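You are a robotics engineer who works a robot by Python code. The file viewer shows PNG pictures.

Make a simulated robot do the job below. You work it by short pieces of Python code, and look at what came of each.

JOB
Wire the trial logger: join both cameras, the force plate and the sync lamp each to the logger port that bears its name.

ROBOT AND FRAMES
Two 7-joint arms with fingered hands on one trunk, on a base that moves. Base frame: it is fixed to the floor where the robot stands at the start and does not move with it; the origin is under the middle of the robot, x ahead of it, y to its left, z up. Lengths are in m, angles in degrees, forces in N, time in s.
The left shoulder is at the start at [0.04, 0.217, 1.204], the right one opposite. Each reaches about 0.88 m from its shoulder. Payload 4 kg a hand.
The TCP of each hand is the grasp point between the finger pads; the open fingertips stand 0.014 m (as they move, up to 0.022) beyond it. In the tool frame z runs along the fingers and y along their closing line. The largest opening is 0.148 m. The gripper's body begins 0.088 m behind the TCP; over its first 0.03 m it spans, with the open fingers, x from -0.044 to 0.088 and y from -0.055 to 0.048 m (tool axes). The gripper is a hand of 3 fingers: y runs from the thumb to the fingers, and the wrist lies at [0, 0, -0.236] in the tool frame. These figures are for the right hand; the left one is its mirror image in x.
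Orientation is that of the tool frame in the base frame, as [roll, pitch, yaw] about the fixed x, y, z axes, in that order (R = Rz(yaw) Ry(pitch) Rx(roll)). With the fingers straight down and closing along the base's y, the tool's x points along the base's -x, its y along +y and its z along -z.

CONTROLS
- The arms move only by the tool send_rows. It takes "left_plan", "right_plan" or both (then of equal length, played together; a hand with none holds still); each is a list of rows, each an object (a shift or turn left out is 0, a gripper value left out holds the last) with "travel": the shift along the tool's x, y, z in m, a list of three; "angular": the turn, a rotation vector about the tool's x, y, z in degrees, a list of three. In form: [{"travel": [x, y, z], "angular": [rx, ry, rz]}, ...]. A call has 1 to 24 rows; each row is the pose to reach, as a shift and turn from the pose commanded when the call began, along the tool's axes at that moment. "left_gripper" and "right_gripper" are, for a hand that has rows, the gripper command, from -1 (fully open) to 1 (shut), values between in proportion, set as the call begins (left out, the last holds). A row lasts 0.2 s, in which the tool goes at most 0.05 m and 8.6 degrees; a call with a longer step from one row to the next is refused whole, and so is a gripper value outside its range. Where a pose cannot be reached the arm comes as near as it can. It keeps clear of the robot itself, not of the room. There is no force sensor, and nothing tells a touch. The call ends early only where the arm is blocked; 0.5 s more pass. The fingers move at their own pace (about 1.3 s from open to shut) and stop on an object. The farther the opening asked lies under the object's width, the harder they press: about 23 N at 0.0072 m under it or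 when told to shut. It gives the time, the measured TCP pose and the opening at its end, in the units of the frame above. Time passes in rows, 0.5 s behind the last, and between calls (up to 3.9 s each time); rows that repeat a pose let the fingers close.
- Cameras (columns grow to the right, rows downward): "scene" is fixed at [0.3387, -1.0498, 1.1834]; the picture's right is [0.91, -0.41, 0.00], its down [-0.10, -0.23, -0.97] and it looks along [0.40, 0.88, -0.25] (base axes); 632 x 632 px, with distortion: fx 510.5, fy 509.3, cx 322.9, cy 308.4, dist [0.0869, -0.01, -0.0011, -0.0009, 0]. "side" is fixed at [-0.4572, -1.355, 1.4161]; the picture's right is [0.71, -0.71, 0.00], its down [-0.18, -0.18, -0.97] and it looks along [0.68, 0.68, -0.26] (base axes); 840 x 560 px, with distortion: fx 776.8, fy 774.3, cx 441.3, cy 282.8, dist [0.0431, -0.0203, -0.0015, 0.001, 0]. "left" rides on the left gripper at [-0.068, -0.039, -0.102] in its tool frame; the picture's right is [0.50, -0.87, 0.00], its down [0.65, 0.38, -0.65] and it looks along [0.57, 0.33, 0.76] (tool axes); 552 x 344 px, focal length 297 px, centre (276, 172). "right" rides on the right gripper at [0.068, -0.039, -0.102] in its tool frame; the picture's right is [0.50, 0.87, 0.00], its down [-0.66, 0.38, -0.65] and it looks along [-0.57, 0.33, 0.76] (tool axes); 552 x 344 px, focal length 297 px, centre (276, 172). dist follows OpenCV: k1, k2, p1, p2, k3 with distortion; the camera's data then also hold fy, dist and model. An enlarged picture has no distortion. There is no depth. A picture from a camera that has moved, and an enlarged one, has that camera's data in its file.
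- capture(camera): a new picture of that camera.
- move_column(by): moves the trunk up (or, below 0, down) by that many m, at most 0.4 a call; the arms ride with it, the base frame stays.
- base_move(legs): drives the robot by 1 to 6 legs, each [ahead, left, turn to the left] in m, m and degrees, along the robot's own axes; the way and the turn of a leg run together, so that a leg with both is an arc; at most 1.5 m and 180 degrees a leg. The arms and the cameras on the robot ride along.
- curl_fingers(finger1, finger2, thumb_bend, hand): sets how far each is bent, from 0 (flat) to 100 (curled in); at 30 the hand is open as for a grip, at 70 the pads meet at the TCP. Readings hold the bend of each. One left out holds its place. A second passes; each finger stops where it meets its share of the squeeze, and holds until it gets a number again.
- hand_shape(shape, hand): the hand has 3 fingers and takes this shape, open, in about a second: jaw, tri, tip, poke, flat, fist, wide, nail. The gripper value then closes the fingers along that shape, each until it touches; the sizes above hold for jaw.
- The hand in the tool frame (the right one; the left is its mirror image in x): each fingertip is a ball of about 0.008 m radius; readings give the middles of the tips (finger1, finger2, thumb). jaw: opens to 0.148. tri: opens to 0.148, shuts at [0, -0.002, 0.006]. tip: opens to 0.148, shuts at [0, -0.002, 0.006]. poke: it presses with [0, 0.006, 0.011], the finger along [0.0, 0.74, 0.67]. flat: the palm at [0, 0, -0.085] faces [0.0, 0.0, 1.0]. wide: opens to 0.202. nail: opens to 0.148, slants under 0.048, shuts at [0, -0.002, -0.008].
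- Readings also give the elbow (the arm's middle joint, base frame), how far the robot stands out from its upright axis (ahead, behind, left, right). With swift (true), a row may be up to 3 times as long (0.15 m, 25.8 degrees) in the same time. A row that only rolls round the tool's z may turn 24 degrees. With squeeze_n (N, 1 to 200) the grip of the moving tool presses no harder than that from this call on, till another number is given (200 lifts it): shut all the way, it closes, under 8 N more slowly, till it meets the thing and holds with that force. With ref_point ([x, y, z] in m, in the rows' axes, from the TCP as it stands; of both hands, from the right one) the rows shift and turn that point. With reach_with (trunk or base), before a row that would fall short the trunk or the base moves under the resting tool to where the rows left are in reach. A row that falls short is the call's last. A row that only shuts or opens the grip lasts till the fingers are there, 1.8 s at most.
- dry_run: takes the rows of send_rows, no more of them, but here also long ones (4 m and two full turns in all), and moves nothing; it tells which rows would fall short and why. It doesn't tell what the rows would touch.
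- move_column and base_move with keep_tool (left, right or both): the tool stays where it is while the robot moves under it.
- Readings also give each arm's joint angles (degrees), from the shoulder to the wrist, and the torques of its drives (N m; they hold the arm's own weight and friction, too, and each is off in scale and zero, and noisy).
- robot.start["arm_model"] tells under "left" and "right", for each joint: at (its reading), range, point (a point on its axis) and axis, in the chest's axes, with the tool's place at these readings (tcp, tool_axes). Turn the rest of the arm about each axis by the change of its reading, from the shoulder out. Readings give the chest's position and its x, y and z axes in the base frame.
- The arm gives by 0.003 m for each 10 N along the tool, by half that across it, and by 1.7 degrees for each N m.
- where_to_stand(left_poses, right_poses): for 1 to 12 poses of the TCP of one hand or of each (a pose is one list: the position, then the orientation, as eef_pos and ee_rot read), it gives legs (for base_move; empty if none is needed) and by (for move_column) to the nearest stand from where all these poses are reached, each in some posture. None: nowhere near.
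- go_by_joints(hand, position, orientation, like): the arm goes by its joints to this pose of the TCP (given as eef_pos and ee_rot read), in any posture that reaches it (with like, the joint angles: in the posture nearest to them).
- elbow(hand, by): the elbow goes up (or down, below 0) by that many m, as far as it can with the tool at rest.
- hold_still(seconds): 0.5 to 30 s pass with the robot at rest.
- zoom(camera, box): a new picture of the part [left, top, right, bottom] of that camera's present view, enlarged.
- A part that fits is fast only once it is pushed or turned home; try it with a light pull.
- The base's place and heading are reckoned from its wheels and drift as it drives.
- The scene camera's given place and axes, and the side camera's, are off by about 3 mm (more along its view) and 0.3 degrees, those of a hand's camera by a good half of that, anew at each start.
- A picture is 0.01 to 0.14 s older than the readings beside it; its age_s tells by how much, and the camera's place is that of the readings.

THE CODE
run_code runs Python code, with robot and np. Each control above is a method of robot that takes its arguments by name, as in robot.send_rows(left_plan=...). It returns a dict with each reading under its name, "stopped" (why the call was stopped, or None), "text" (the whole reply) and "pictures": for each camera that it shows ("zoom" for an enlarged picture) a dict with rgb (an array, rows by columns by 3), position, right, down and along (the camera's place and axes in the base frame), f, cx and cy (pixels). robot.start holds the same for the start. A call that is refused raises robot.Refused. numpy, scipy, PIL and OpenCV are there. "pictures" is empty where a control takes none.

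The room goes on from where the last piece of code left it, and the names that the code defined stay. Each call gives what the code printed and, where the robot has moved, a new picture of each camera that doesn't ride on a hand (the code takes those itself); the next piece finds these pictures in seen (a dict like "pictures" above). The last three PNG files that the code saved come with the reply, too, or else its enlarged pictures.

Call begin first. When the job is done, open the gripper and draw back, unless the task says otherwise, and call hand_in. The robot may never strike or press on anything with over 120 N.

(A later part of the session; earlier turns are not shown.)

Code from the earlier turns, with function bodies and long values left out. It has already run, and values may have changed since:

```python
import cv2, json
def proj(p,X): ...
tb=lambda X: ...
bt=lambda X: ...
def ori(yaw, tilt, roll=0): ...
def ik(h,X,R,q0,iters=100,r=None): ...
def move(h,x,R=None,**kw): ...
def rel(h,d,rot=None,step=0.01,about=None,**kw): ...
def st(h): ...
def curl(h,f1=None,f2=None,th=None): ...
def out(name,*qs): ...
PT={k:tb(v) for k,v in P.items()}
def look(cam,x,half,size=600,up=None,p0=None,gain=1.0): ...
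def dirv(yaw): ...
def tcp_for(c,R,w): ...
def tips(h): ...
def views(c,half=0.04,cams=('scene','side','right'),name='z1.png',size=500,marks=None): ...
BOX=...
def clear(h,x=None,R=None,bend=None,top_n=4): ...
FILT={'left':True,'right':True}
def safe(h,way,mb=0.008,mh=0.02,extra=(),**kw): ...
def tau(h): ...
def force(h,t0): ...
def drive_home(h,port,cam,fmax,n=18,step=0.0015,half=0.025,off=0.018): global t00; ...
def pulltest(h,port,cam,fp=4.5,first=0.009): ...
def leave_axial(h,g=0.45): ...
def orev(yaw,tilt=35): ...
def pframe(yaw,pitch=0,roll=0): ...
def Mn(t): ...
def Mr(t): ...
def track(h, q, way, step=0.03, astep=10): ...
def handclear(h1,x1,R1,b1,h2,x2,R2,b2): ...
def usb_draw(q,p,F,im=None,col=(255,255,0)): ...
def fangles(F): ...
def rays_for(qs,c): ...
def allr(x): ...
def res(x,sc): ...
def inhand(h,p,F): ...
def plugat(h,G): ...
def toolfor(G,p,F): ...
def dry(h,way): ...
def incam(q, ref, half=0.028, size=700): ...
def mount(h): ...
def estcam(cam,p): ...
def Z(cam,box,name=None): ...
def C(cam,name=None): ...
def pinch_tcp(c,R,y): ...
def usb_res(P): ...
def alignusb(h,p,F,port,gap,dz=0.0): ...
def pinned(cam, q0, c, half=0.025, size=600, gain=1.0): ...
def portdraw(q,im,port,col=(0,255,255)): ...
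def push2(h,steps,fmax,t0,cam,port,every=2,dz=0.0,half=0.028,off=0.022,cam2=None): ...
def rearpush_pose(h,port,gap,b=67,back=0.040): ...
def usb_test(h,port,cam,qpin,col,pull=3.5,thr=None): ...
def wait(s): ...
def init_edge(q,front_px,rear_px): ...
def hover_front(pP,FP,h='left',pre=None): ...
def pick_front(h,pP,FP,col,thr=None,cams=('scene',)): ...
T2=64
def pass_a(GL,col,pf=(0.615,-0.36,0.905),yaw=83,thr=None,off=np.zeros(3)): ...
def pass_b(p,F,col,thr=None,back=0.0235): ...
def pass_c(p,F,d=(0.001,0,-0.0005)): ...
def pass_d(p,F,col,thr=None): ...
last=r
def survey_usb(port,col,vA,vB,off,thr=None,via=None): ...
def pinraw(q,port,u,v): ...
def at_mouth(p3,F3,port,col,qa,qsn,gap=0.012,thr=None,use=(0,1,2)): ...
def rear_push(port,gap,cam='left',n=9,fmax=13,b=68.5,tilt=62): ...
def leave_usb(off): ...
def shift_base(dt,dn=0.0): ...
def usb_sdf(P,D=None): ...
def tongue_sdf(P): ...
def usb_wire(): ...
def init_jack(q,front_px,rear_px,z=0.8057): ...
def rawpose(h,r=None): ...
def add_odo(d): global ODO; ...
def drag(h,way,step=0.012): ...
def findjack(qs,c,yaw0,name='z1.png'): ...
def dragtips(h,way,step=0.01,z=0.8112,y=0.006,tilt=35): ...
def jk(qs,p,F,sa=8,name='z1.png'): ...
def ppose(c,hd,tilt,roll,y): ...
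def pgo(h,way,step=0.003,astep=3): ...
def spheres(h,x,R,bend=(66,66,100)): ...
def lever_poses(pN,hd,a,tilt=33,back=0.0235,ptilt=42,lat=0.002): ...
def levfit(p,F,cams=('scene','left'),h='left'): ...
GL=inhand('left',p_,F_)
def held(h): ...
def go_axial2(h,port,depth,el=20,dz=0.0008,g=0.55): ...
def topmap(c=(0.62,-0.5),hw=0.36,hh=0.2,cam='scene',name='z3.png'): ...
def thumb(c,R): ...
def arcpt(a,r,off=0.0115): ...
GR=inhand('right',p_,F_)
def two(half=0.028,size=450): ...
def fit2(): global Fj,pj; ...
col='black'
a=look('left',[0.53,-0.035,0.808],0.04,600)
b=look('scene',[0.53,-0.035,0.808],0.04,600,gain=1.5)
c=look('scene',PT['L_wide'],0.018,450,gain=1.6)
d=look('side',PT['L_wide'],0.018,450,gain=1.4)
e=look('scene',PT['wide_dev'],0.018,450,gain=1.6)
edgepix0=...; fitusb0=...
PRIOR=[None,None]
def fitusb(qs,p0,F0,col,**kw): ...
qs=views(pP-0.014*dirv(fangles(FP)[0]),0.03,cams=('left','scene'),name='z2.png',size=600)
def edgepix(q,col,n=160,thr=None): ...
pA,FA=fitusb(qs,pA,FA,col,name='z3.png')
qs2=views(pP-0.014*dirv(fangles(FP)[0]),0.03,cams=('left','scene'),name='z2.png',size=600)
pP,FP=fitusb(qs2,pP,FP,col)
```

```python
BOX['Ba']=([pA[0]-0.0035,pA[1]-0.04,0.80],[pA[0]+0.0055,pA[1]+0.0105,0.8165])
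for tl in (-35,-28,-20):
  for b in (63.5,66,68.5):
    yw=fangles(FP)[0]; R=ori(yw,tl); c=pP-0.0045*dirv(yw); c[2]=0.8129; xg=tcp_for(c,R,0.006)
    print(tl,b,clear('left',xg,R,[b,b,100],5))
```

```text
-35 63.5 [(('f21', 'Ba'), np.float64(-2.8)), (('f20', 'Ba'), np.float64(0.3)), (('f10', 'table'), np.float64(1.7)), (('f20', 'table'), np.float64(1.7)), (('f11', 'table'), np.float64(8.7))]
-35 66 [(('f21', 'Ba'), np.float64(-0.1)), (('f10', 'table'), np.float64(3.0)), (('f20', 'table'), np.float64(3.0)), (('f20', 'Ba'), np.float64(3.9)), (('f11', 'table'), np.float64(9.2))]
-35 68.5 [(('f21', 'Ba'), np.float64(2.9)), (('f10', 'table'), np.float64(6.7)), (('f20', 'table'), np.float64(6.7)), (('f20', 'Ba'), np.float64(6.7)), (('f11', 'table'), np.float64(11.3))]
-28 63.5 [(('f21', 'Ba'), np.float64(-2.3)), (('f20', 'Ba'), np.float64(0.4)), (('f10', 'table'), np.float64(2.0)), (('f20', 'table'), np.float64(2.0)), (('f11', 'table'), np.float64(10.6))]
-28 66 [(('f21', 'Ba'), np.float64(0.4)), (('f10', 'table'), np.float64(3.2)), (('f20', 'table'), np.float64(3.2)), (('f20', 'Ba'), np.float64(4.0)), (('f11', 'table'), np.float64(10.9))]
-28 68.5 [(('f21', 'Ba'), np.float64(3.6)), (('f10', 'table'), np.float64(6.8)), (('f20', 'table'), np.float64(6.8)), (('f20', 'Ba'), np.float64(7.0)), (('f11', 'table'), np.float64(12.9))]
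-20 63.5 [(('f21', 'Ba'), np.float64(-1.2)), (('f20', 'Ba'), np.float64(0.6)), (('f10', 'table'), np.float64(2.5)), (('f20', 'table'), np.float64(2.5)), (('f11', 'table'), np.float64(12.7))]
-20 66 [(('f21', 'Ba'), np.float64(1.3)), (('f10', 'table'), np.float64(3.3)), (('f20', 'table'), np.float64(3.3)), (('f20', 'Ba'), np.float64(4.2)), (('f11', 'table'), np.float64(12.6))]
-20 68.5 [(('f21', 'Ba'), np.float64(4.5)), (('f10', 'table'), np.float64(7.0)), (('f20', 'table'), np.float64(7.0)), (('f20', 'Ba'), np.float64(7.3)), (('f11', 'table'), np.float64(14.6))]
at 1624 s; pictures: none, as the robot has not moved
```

```python
xg,R=hover_front(pP,FP)
qs=views(pP-0.014*dirv(92),0.035,cams=('left','scene'),name='z2.png',size=600,marks=tips('left')[:2]-[0,0,0.03])
def fitz(qs,p,F,**kw):
    # plug on the table, seen by a hand camera alone: keep height and lie, find the place
    p1,F1=fitusb(qs,p,F,col,shift=0.0001,sa=2,**kw); o=tb(qs[0]['position']); p2=o+(p1-o)*(0.8082-o[2])/(p1[2]-o[2]); print('on table',p2); return p2,pframe(fangles(F1)[0],0,90)
pP2,FP2=fitz(qs[:1],pP,FP)
```

```text
left tb [ 0.5459 -0.037   0.8516] yaw 92.0 tilt -35.0 roll -0.1 q [72, 70, -94, 85, -77, 73, -109] bend [63.0, 63.0, 100.0] tips [[-0.0183, 0.0102, 0.006], [0.0174, 0.0109, 0.0058], [0.0004, 0.0287, -0.0371]]
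face [ 0.544  -0.0312  0.8094] ypr [91.9, 0.6, 89.3] inl [188] shifts [0. 0.]
on table [ 0.5434 -0.0314  0.8082]
at 1627 s; pictures: scene, side, z2.png, z1.png
```

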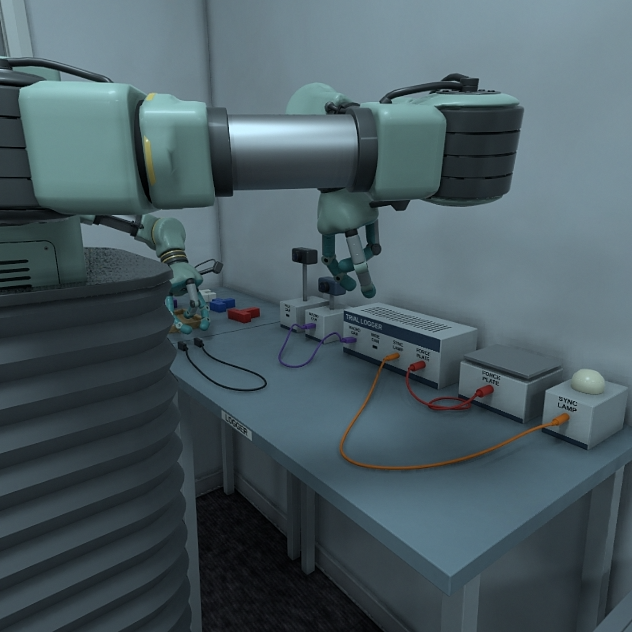

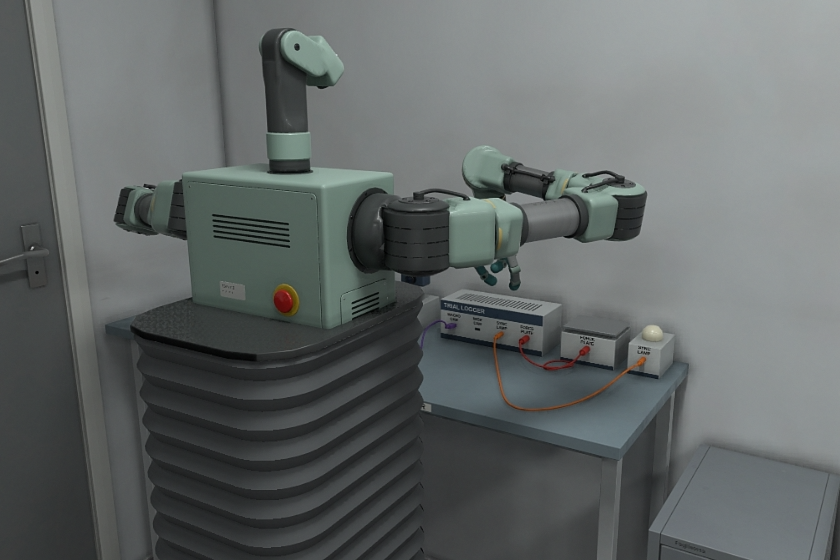

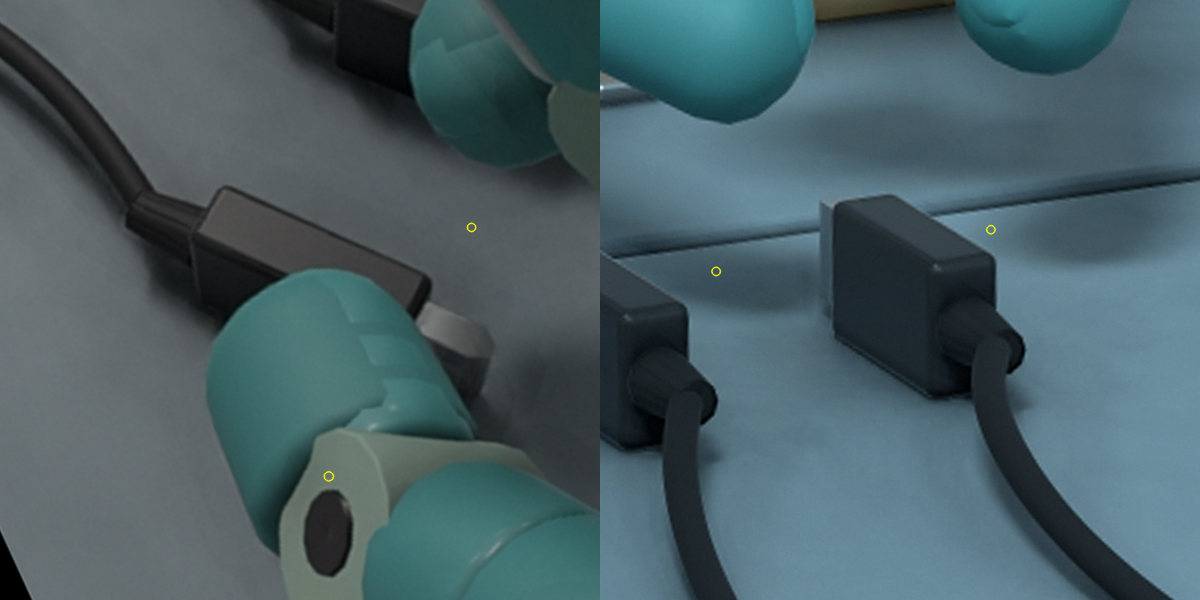

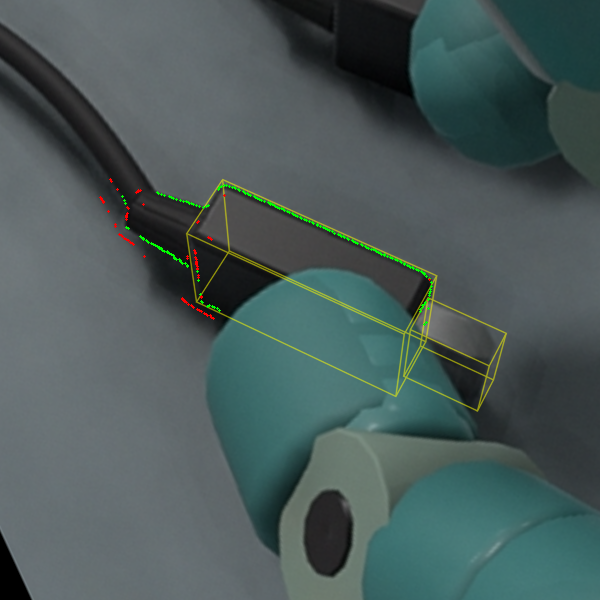

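```python
pP=np.array([0.5440,-0.0313,0.8082]); FP=pframe(92,0,90)
curl('left',65,65.5); print(last['left_fingertips'])
yw=92; R=ori(yw,-35); c=pP-0.0045*dirv(yw); c[2]=0.8129; xg=tcp_for(c,R,0.006)
move('left',xg+[0,0,0.014],R,step=0.008); 
q1=views(pP+[-0.015,-0.005,0.006],0.04,cams=('left','scene'),name='z2.png',size=600)
t_=tau('left'); move('left',xg+[0,0,0.005],R,step=0.004); print(force('left',t_))
q2=views(pP+[-0.015,-0.005,0.006],0.04,cams=('left','scene'),name='z1.png',size=600)
```

```text
[[-0.0156, 0.0092, 0.0063], [0.0154, 0.0093, 0.006], [0.0004, 0.0287, -0.0371]]
[-0.9  0.5  0.9]
at 1630 s; pictures: scene, side, z2.png, z1.png
```

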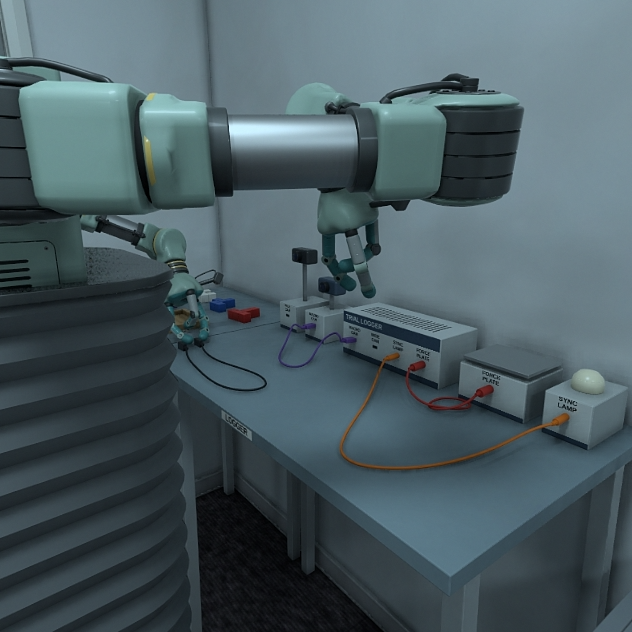

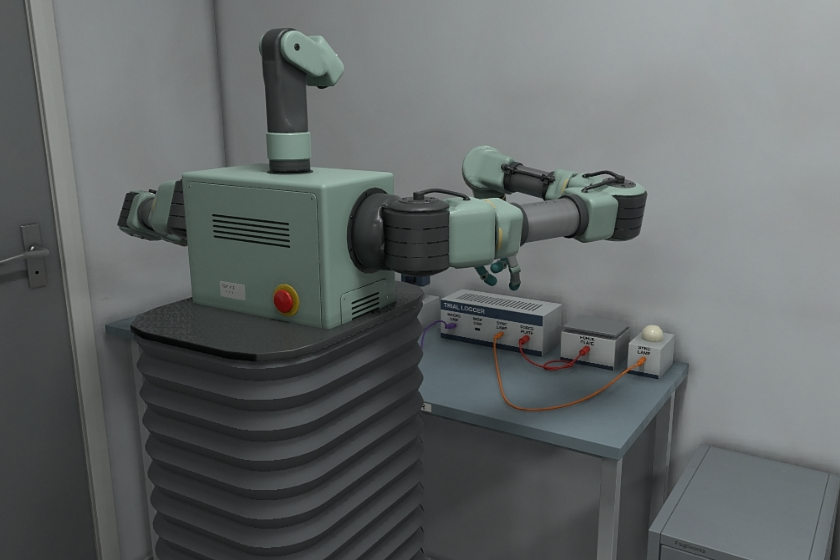

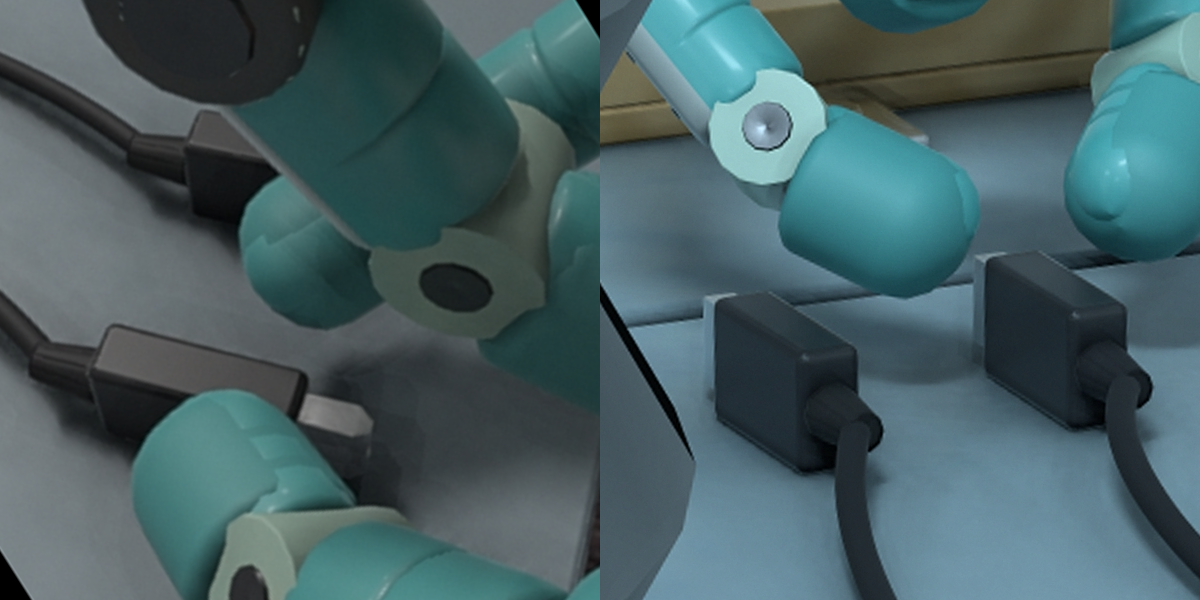

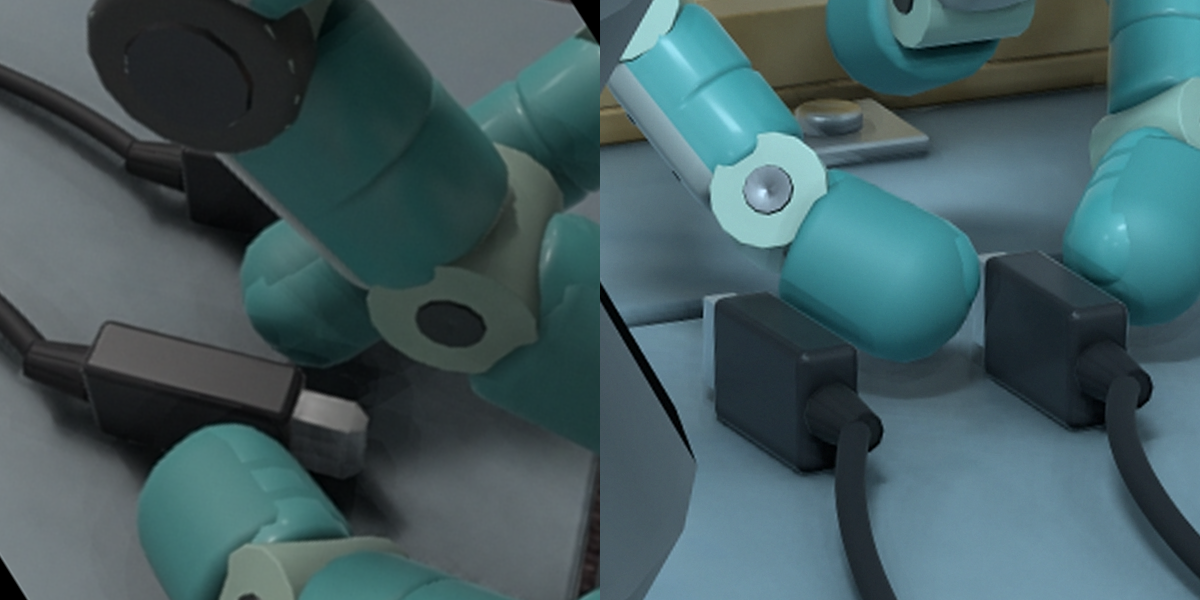

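```python
def pick_rest(h,pP,FP,xg,R,cams=('scene',)):
    yw=fangles(FP)[0]
    move(h,xg+[0,0,0.002],R,step=0.003); move(h,xg,R,step=0.003); FILT[h]=False
    t_=tau(h); curl(h,73,73); wait(1.0); print(last[h+'_bend'],last[h+'_fingertips'][:2],force(h,t_))
    rel(h,[0,0,0.016],step=0.004); FILT[h]=True; print(last[h+'_bend'],last[h+'_fingertips'][:2])
    qs=views(pP-0.012*dirv(yw)+[0,0,0.019],0.035,cams=tuple(cams)+(h,),name='z2.png',size=500)
    p,F=fitusb(qs,pP+[0,0,0.0195]-0.0035*dirv(yw),pframe(yw,0,90),col,shift=0.0007)
    print('tips in plug frame',((bt(tips(h)[:2])-bt(p))@F*1000).round(1).tolist()); return inhand(h,p,F)
GLp=GL
GL=pick_rest('left',pP,FP,xg,R); print(GL,GLp)
```

```text
[69.0, 69.0, 100.0] [[-0.0098, 0.0023, 0.0055], [0.0096, 0.0022, 0.0054]] [-0.2  0.7  0.7]
[69.0, 69.0, 100.0] [[-0.0098, 0.0023, 0.0055], [0.0096, 0.0022, 0.0054]]
face [ 0.5459 -0.0361  0.828 ] ypr [91.3, 1.6, 89.9] inl [142, 176] shifts [-1.4  0.7 -1.   0.3]
tips in plug frame [[-2.6, 3.7, 8.0], [-2.9, 3.9, -11.4]]
(array([-0.0019,  0.0067,  0.0068]), array([[-0.0118,  0.0032, -0.9999],
       [ 0.8026, -0.5964, -0.0114],
       [-0.5964, -0.8027,  0.0045]])) (array([ 0.0028, -0.0067,  0.0225]), array([[ 0.1313, -0.9909,  0.0281],
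       [-0.652 , -0.1077, -0.7505],
       [ 0.7467,  0.0802, -0.6603]]))
at 1636 s; pictures: scene, side, z2.png, z1.png
```

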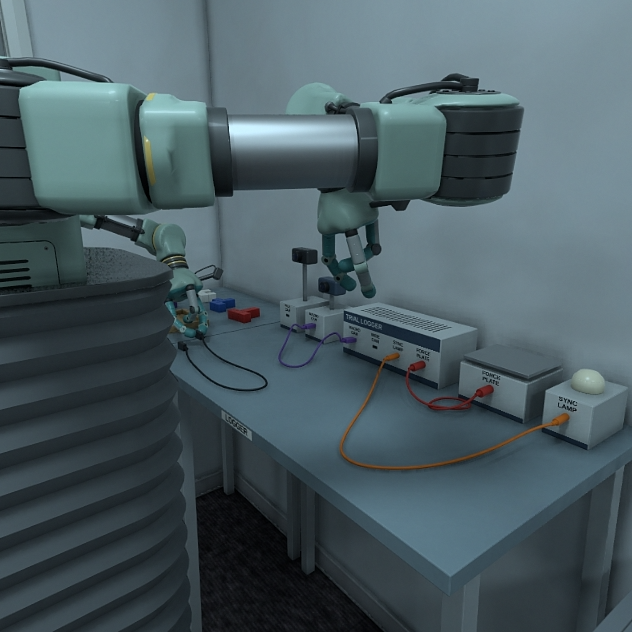

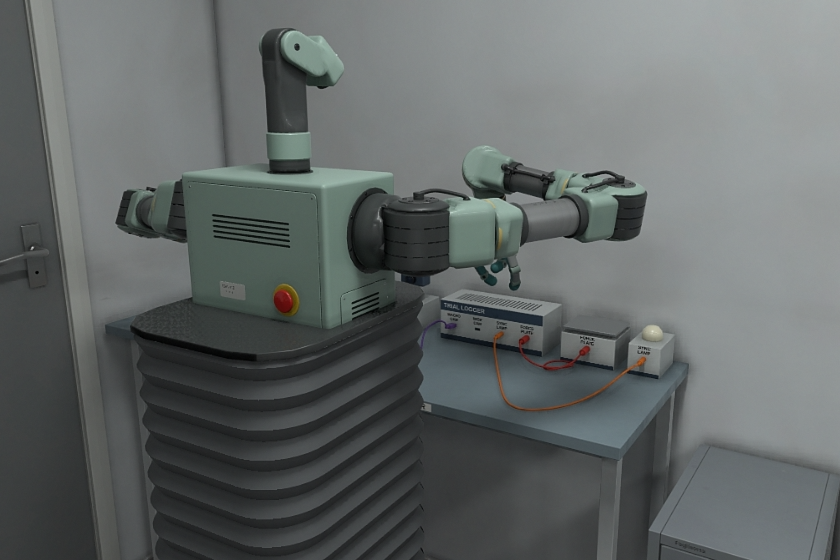

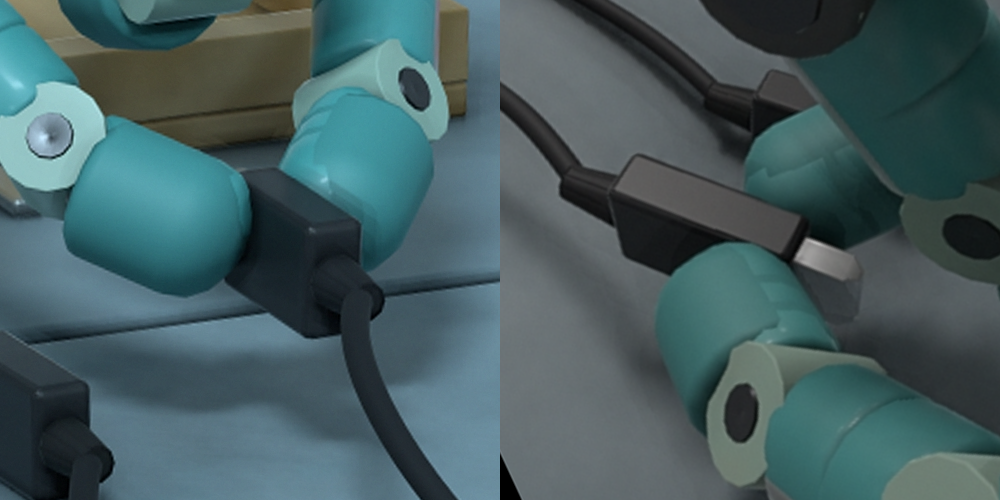

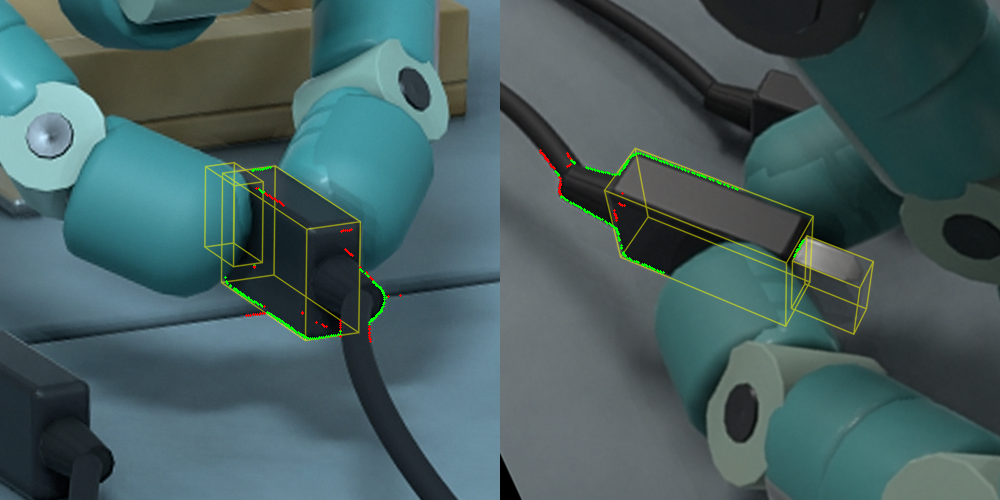

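```python
GL=(np.array([0.0,GL[0][1],GL[0][2]]),GL[1]); del BOX['Ba']
xl,Rl=toolfor(GL,[0.555,-0.06,0.87],pframe(90,0,90)); safe('left',[(xl,Rl)],step=0.015,astep=5)
xl,Rl=toolfor(GL,[0.60,-0.20,0.905],pframe(85,0,100)); safe('left',[(xl,Rl)],step=0.015,astep=5); st('left')
topmap(c=(0.62,-0.3),hw=0.36,hh=0.2)
```

```text
left tb [ 0.6018 -0.2021  0.9143] yaw 93.2 tilt -36.0 roll 10.2 q [81, 49, -94, 82, -81, 85, -92] bend [69.0, 69.0, 100.0] tips [[-0.0098, 0.0023, 0.0055], [0.0096, 0.0022, 0.0054], [0.0001, 0.0264, -0.0406]]
map: t=0.060-0.0005*u, n=0.820-0.0005*v
at 1641 s; pictures: scene, side, z3.png
```

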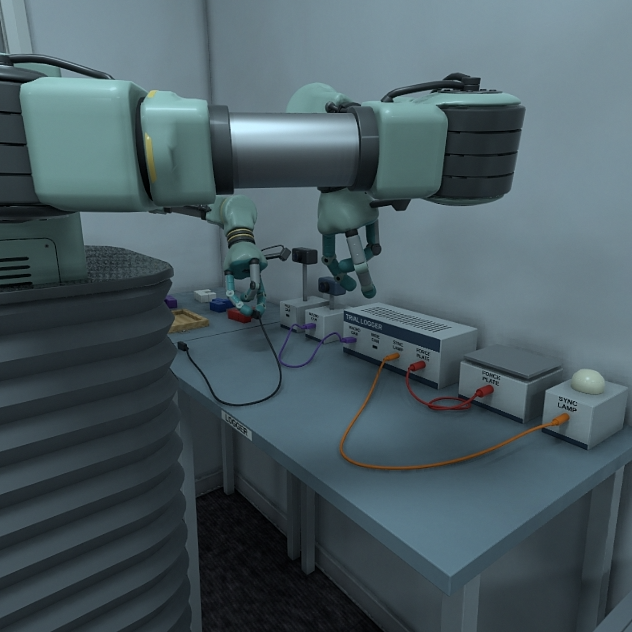

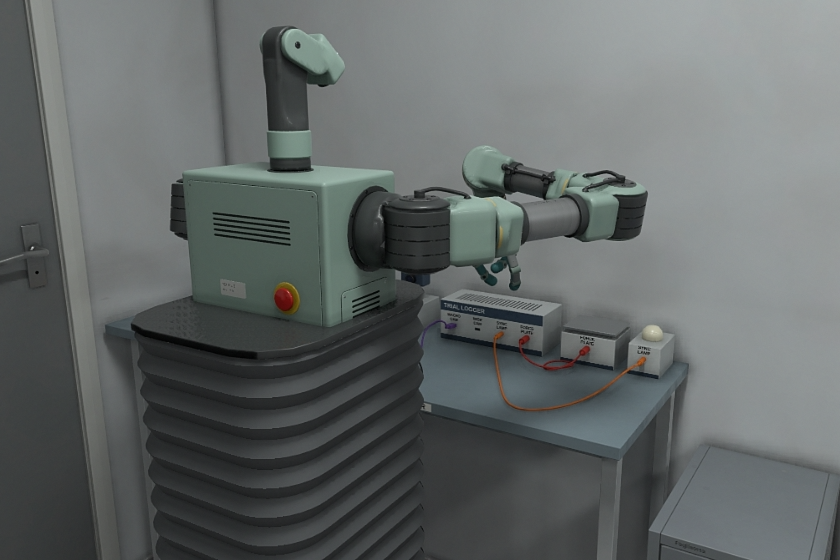

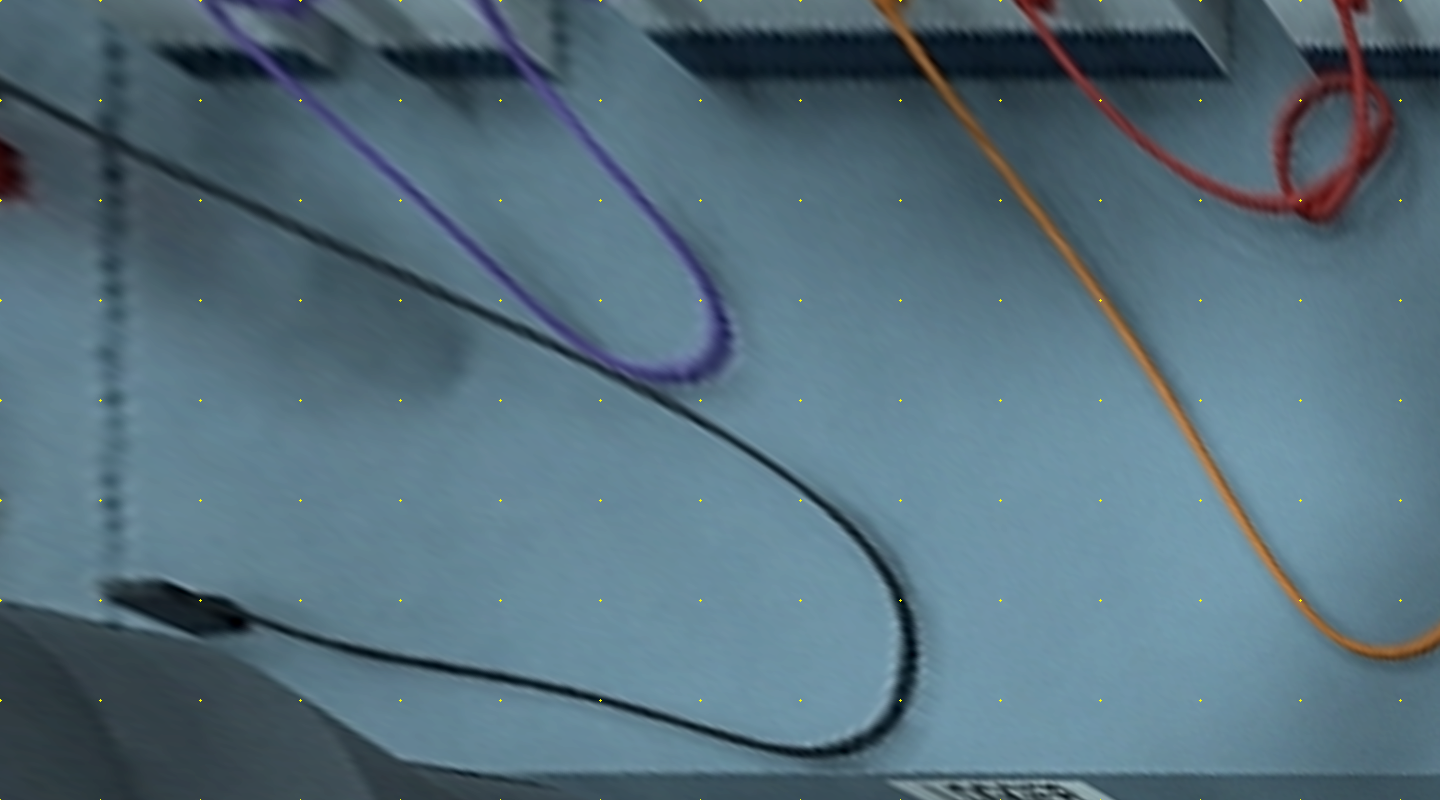

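```python
pf=np.array([0.63,-0.33,0.912]); F2=pframe(83,0,-60); R2=F2@Mr(T2); x2=pinch_tcp(pf-tb(F2[:,0])*0.023,R2,0.0092)
print(ik('right',bt(x2),R2,last['right_joint angles']),clear('right',x2,R2,[59,59,100]))
xl,Rl=toolfor(GL,pf,pframe(83,0,120)); print(ik('left',bt(xl),Rl,last['left_joint angles']),clear('left',xl,Rl))
p1,F1,qs=pass_a(GL,col,pf=pf)
```

```text
(array([  64.2109,   34.5958,  -99.9201,  107.541 ,  -30.1406,  -22.1831,
       -135.053 ]), True) [(('f22', 'table'), np.float64(66.8)), (('f21', 'table'), np.float64(68.3)), (('f20', 'table'), np.float64(73.9)), (('palm', 'table'), np.float64(91.4))]
(array([  82.5265,   17.6731, -100.1669,   45.4163,  -77.3147,  109.0479,
        -99.7101]), True) [(('cam', 'logger'), np.float64(61.5)), (('wrist2', 'widecam'), np.float64(78.6)), (('wrist2', 'macrocam'), np.float64(83.8)), (('camarm', 'logger'), np.float64(86.1))]
left tb [ 0.6353 -0.3315  0.9195] yaw 104.0 tilt -30.7 roll 30.1 q [84, 20, -100, 50, -76, 107, -97] bend [69.0, 69.0, 100.0] tips [[-0.0098, 0.0023, 0.0055], [0.0096, 0.0022, 0.0054], [-0.0005, 0.0278, -0.0408]]
right tb [ 0.596  -0.3776  0.9281] yaw -36.6 tilt -26.7 roll 60.0 q [61, 40, -94, 116, -16, -24, -152] bend [59.0, 59.0, 100.0] tips [[0.0254, 0.0142, 0.0062], [-0.0253, 0.0143, 0.0061], [-0.0004, 0.0293, -0.0381]]
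elbow [ 0.4067 -0.836   1.0443]
face [ 0.63   -0.3288  0.9118] ypr [83.3, 1.1, -57.8] inl [113, 202] shifts [ 0.4 -2.2  1.2  0.9]
at 1654 s; pictures: scene, side, z2.png, z1.png
```

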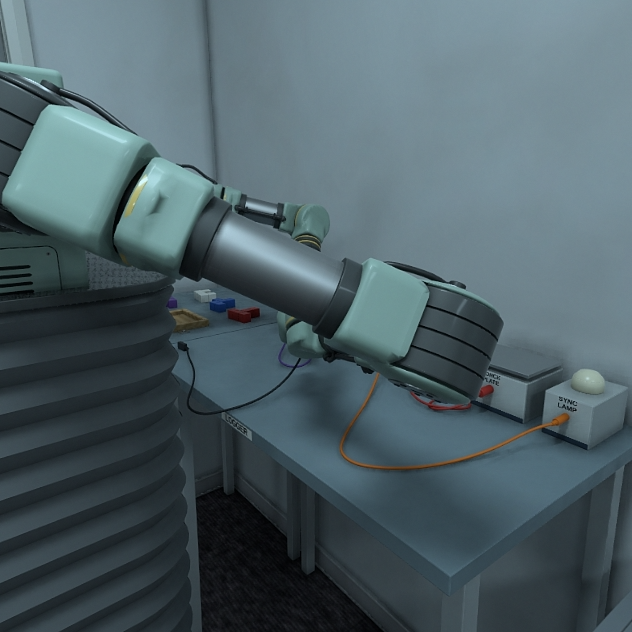

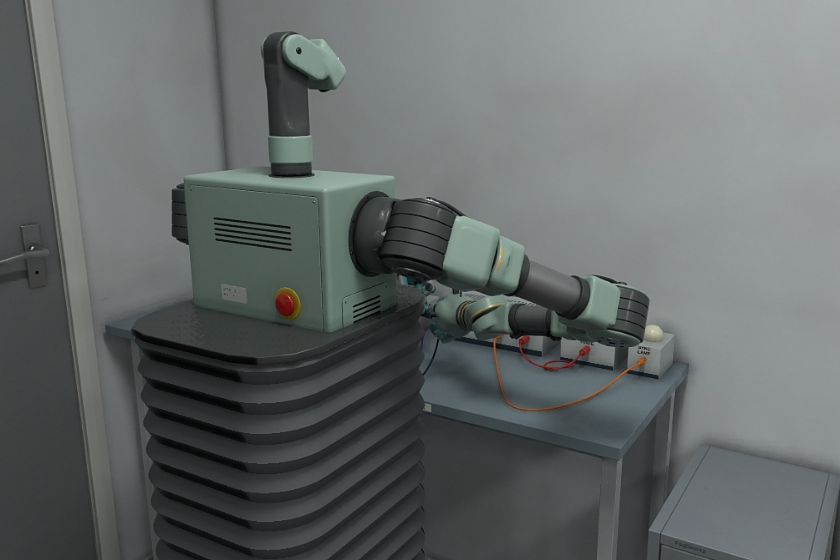

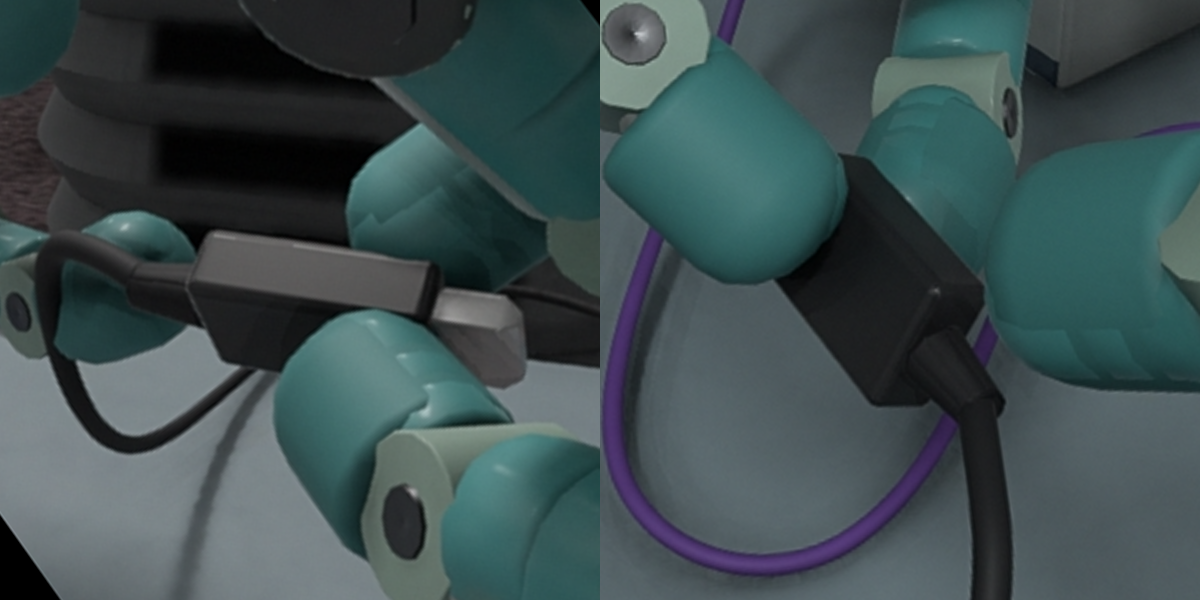

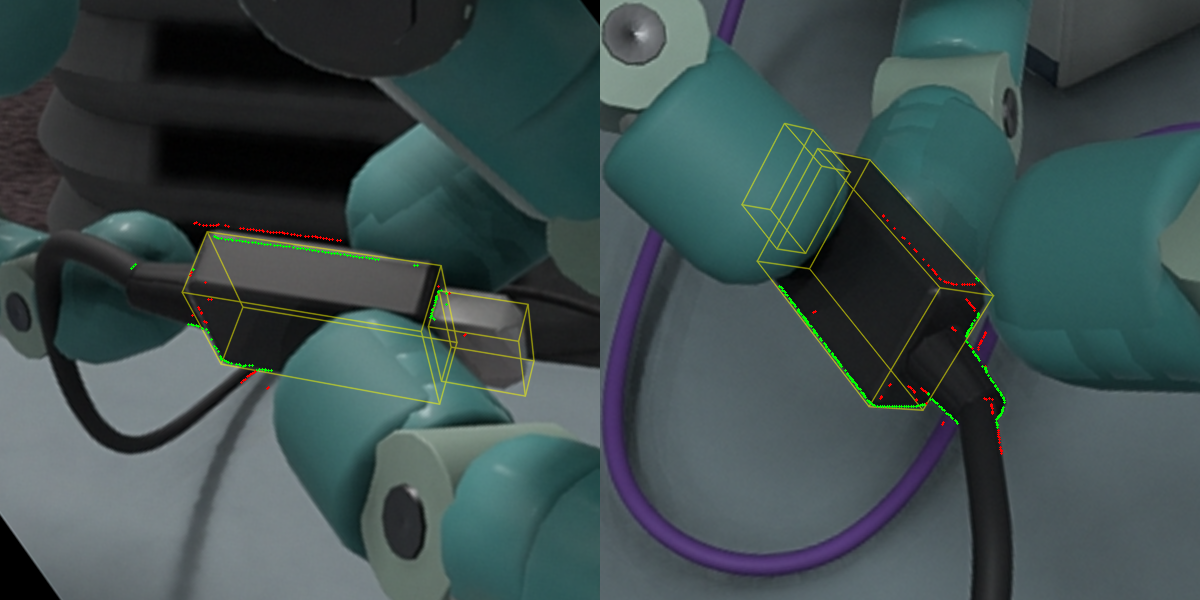

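```python
p1c=p1-tb(qs[1]['right']*0.0012+qs[1]['down']*0.0009)*0.6
p1,F1=pass_b(p1c,F1,col)
```

```text
face [ 0.6304 -0.3287  0.9117] ypr [84.3, 1.2, -57.5] inl [137, 221] shifts [ 0.4 -2.1  0.9  0.7]
right tips in plug frame [[-23.3, -20.1, -1.4], [-24.2, 20.0, -2.8]] axis in tool [-0.008  -0.4526  0.8917] [-0.9999 -0.0035 -0.0108]
at 1661 s; pictures: scene, side, z2.png, z1.png
```

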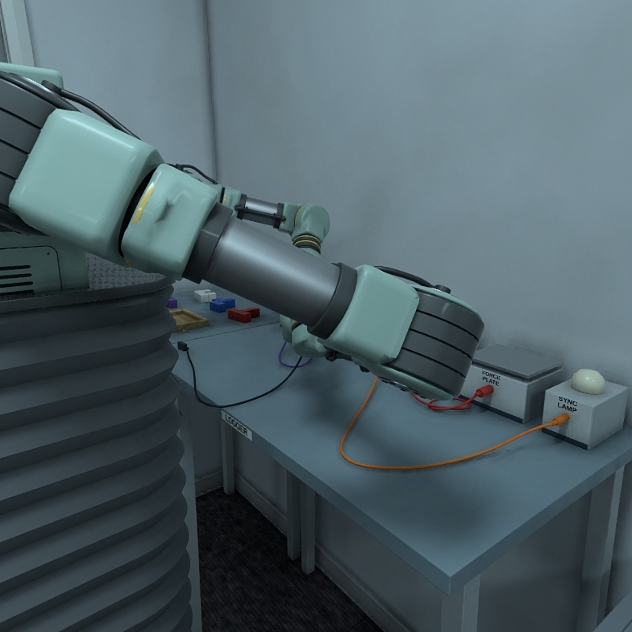

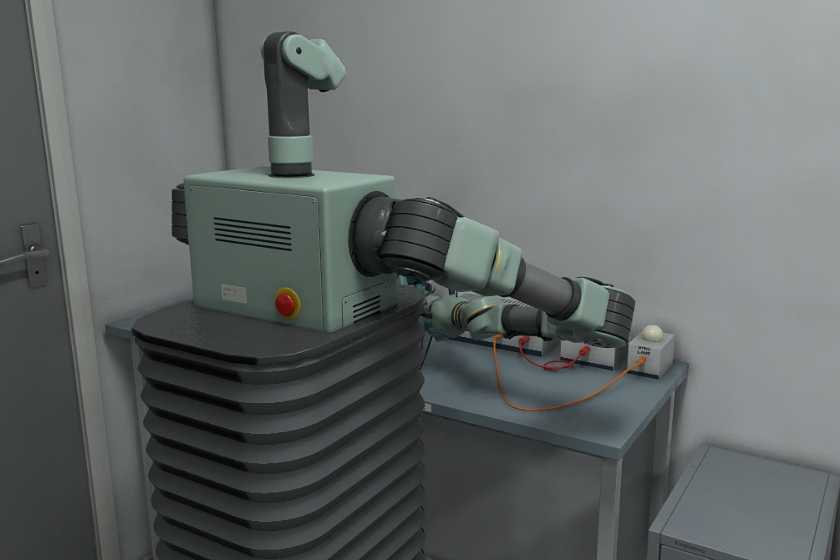

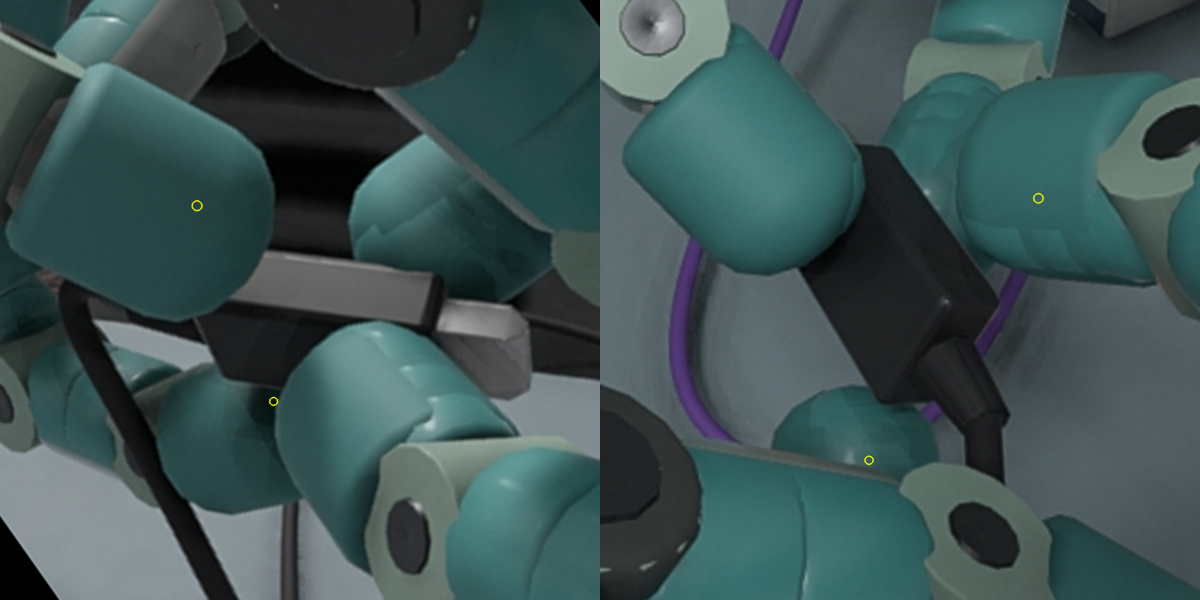

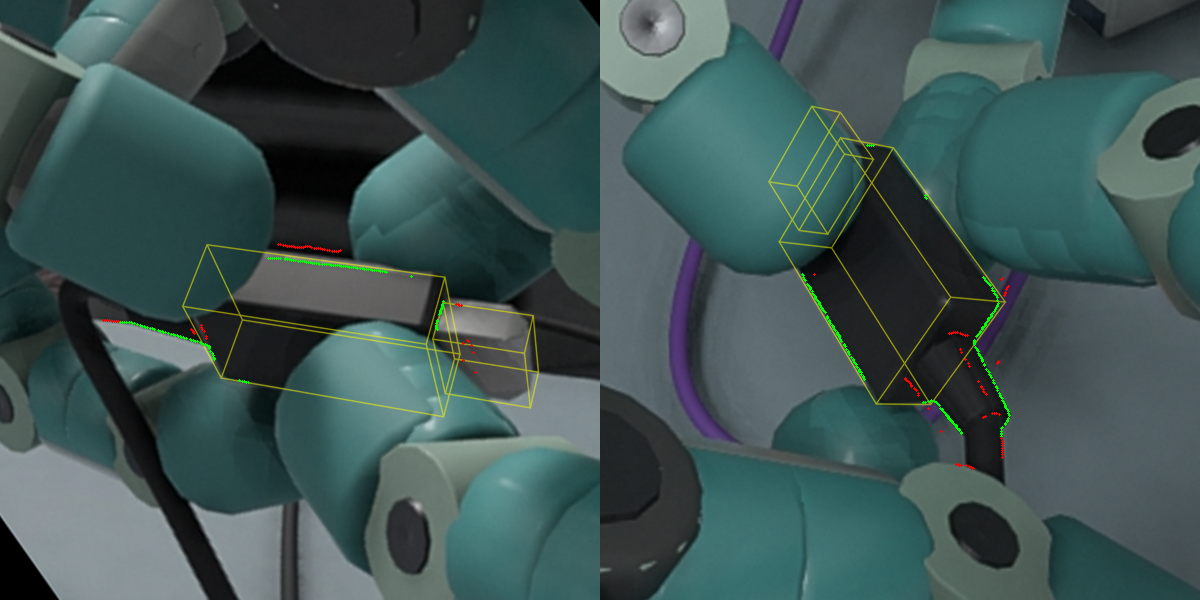

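```python
pass_c(p1,F1,d=(0.0012,0,-0.0003))
```

```text
right tb [ 0.6187 -0.3505  0.9168] yaw -36.2 tilt -29.0 roll 57.9 q [60, 35, -93, 109, -16, -20, -150] bend [65.0, 64.0, 100.0] tips [[0.0125, 0.006, 0.0086], [-0.0141, 0.0052, 0.01], [-0.0004, 0.0293, -0.0381]]
left tb [ 0.6356 -0.3312  0.9193] yaw 103.9 tilt -30.7 roll 30.1 q [84, 20, -100, 50, -76, 107, -97] bend [69.0, 69.0, 100.0] tips [[-0.0097, 0.0022, 0.0056], [0.0102, 0.0034, 0.0053], [0.0002, 0.027, -0.0412]]
right tips in plug frame [[-17.9, -12.2, 1.8], [-16.1, 14.4, 1.6]]
at 1664 s; pictures: scene, side, z2.png
```

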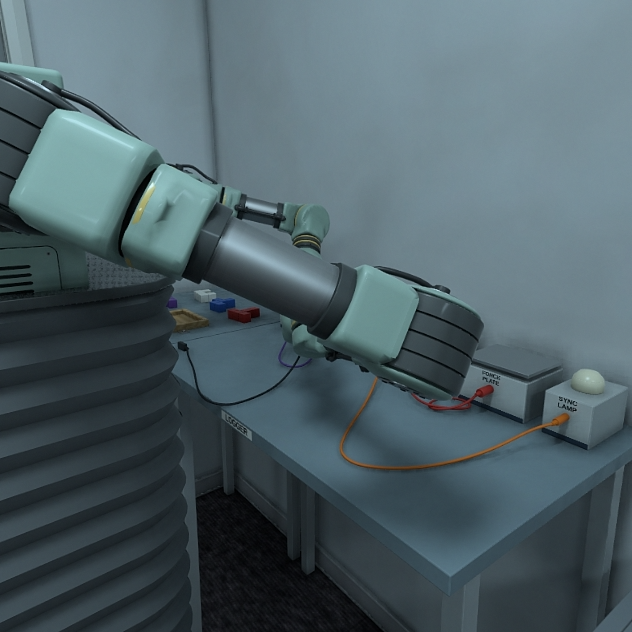

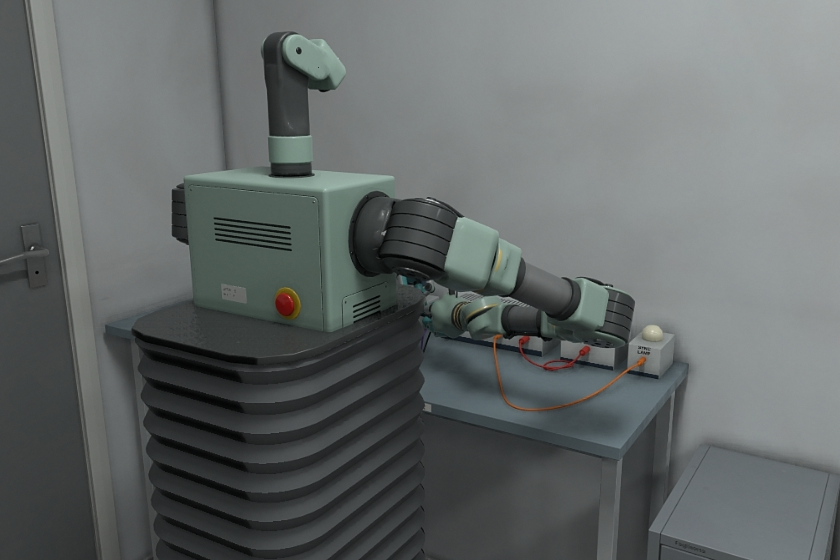

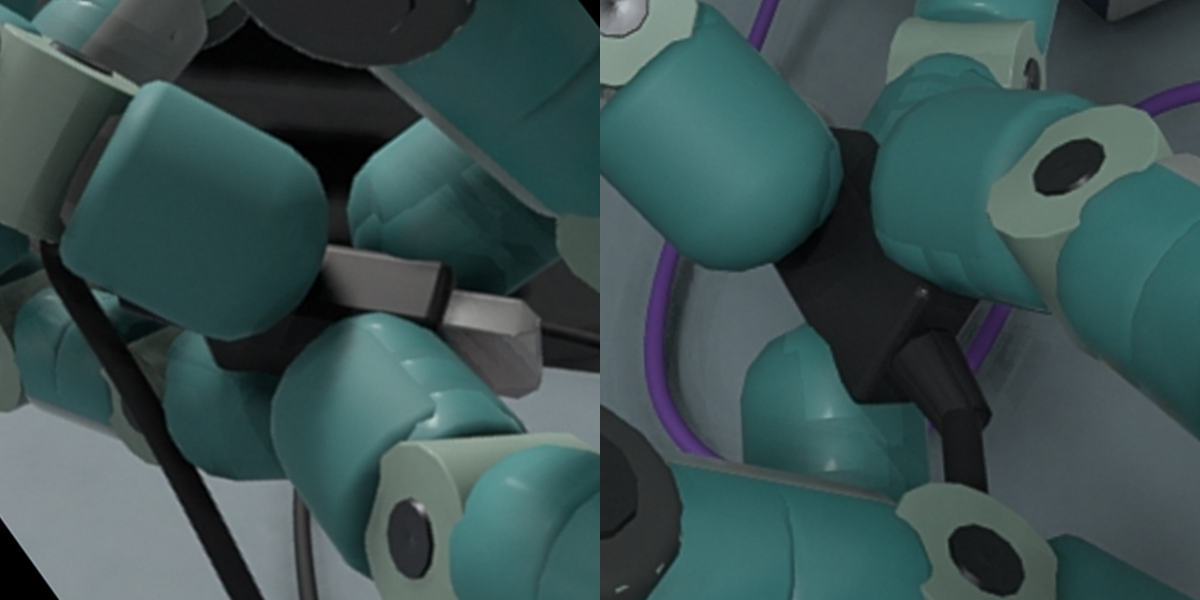

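```python
GRp=GR; GR=pass_d(p1,F1,col); print(GR)
```

```text
face [ 0.629  -0.324   0.9127] ypr [87.8, 2.7, -59.0] inl [105, 177] shifts [ 0.4 -1.5  1.1  0.3]
right tb [ 0.6187 -0.3505  0.9168] yaw -36.2 tilt -29.0 roll 57.9 q [60, 34, -93, 109, -16, -20, -150] bend [65.0, 65.0, 100.0] tips [[0.0132, 0.0047, 0.0098], [-0.0123, 0.005, 0.0106], [-0.0004, 0.0293, -0.0381]]
right tips in plug frame [[-20.9, -13.0, 1.5], [-19.9, 12.5, 1.2]] axis in tool [-0.0183 -0.5108  0.8595] [-0.9997  0.0222 -0.0081]
(array([-0.0001, -0.0053,  0.0287]), array([[-0.0183, -0.9997, -0.015 ],
       [-0.5108,  0.0222, -0.8594],
       [ 0.8595, -0.0081, -0.511 ]]))
at 1670 s; pictures: scene, side, z2.png, z1.png
```

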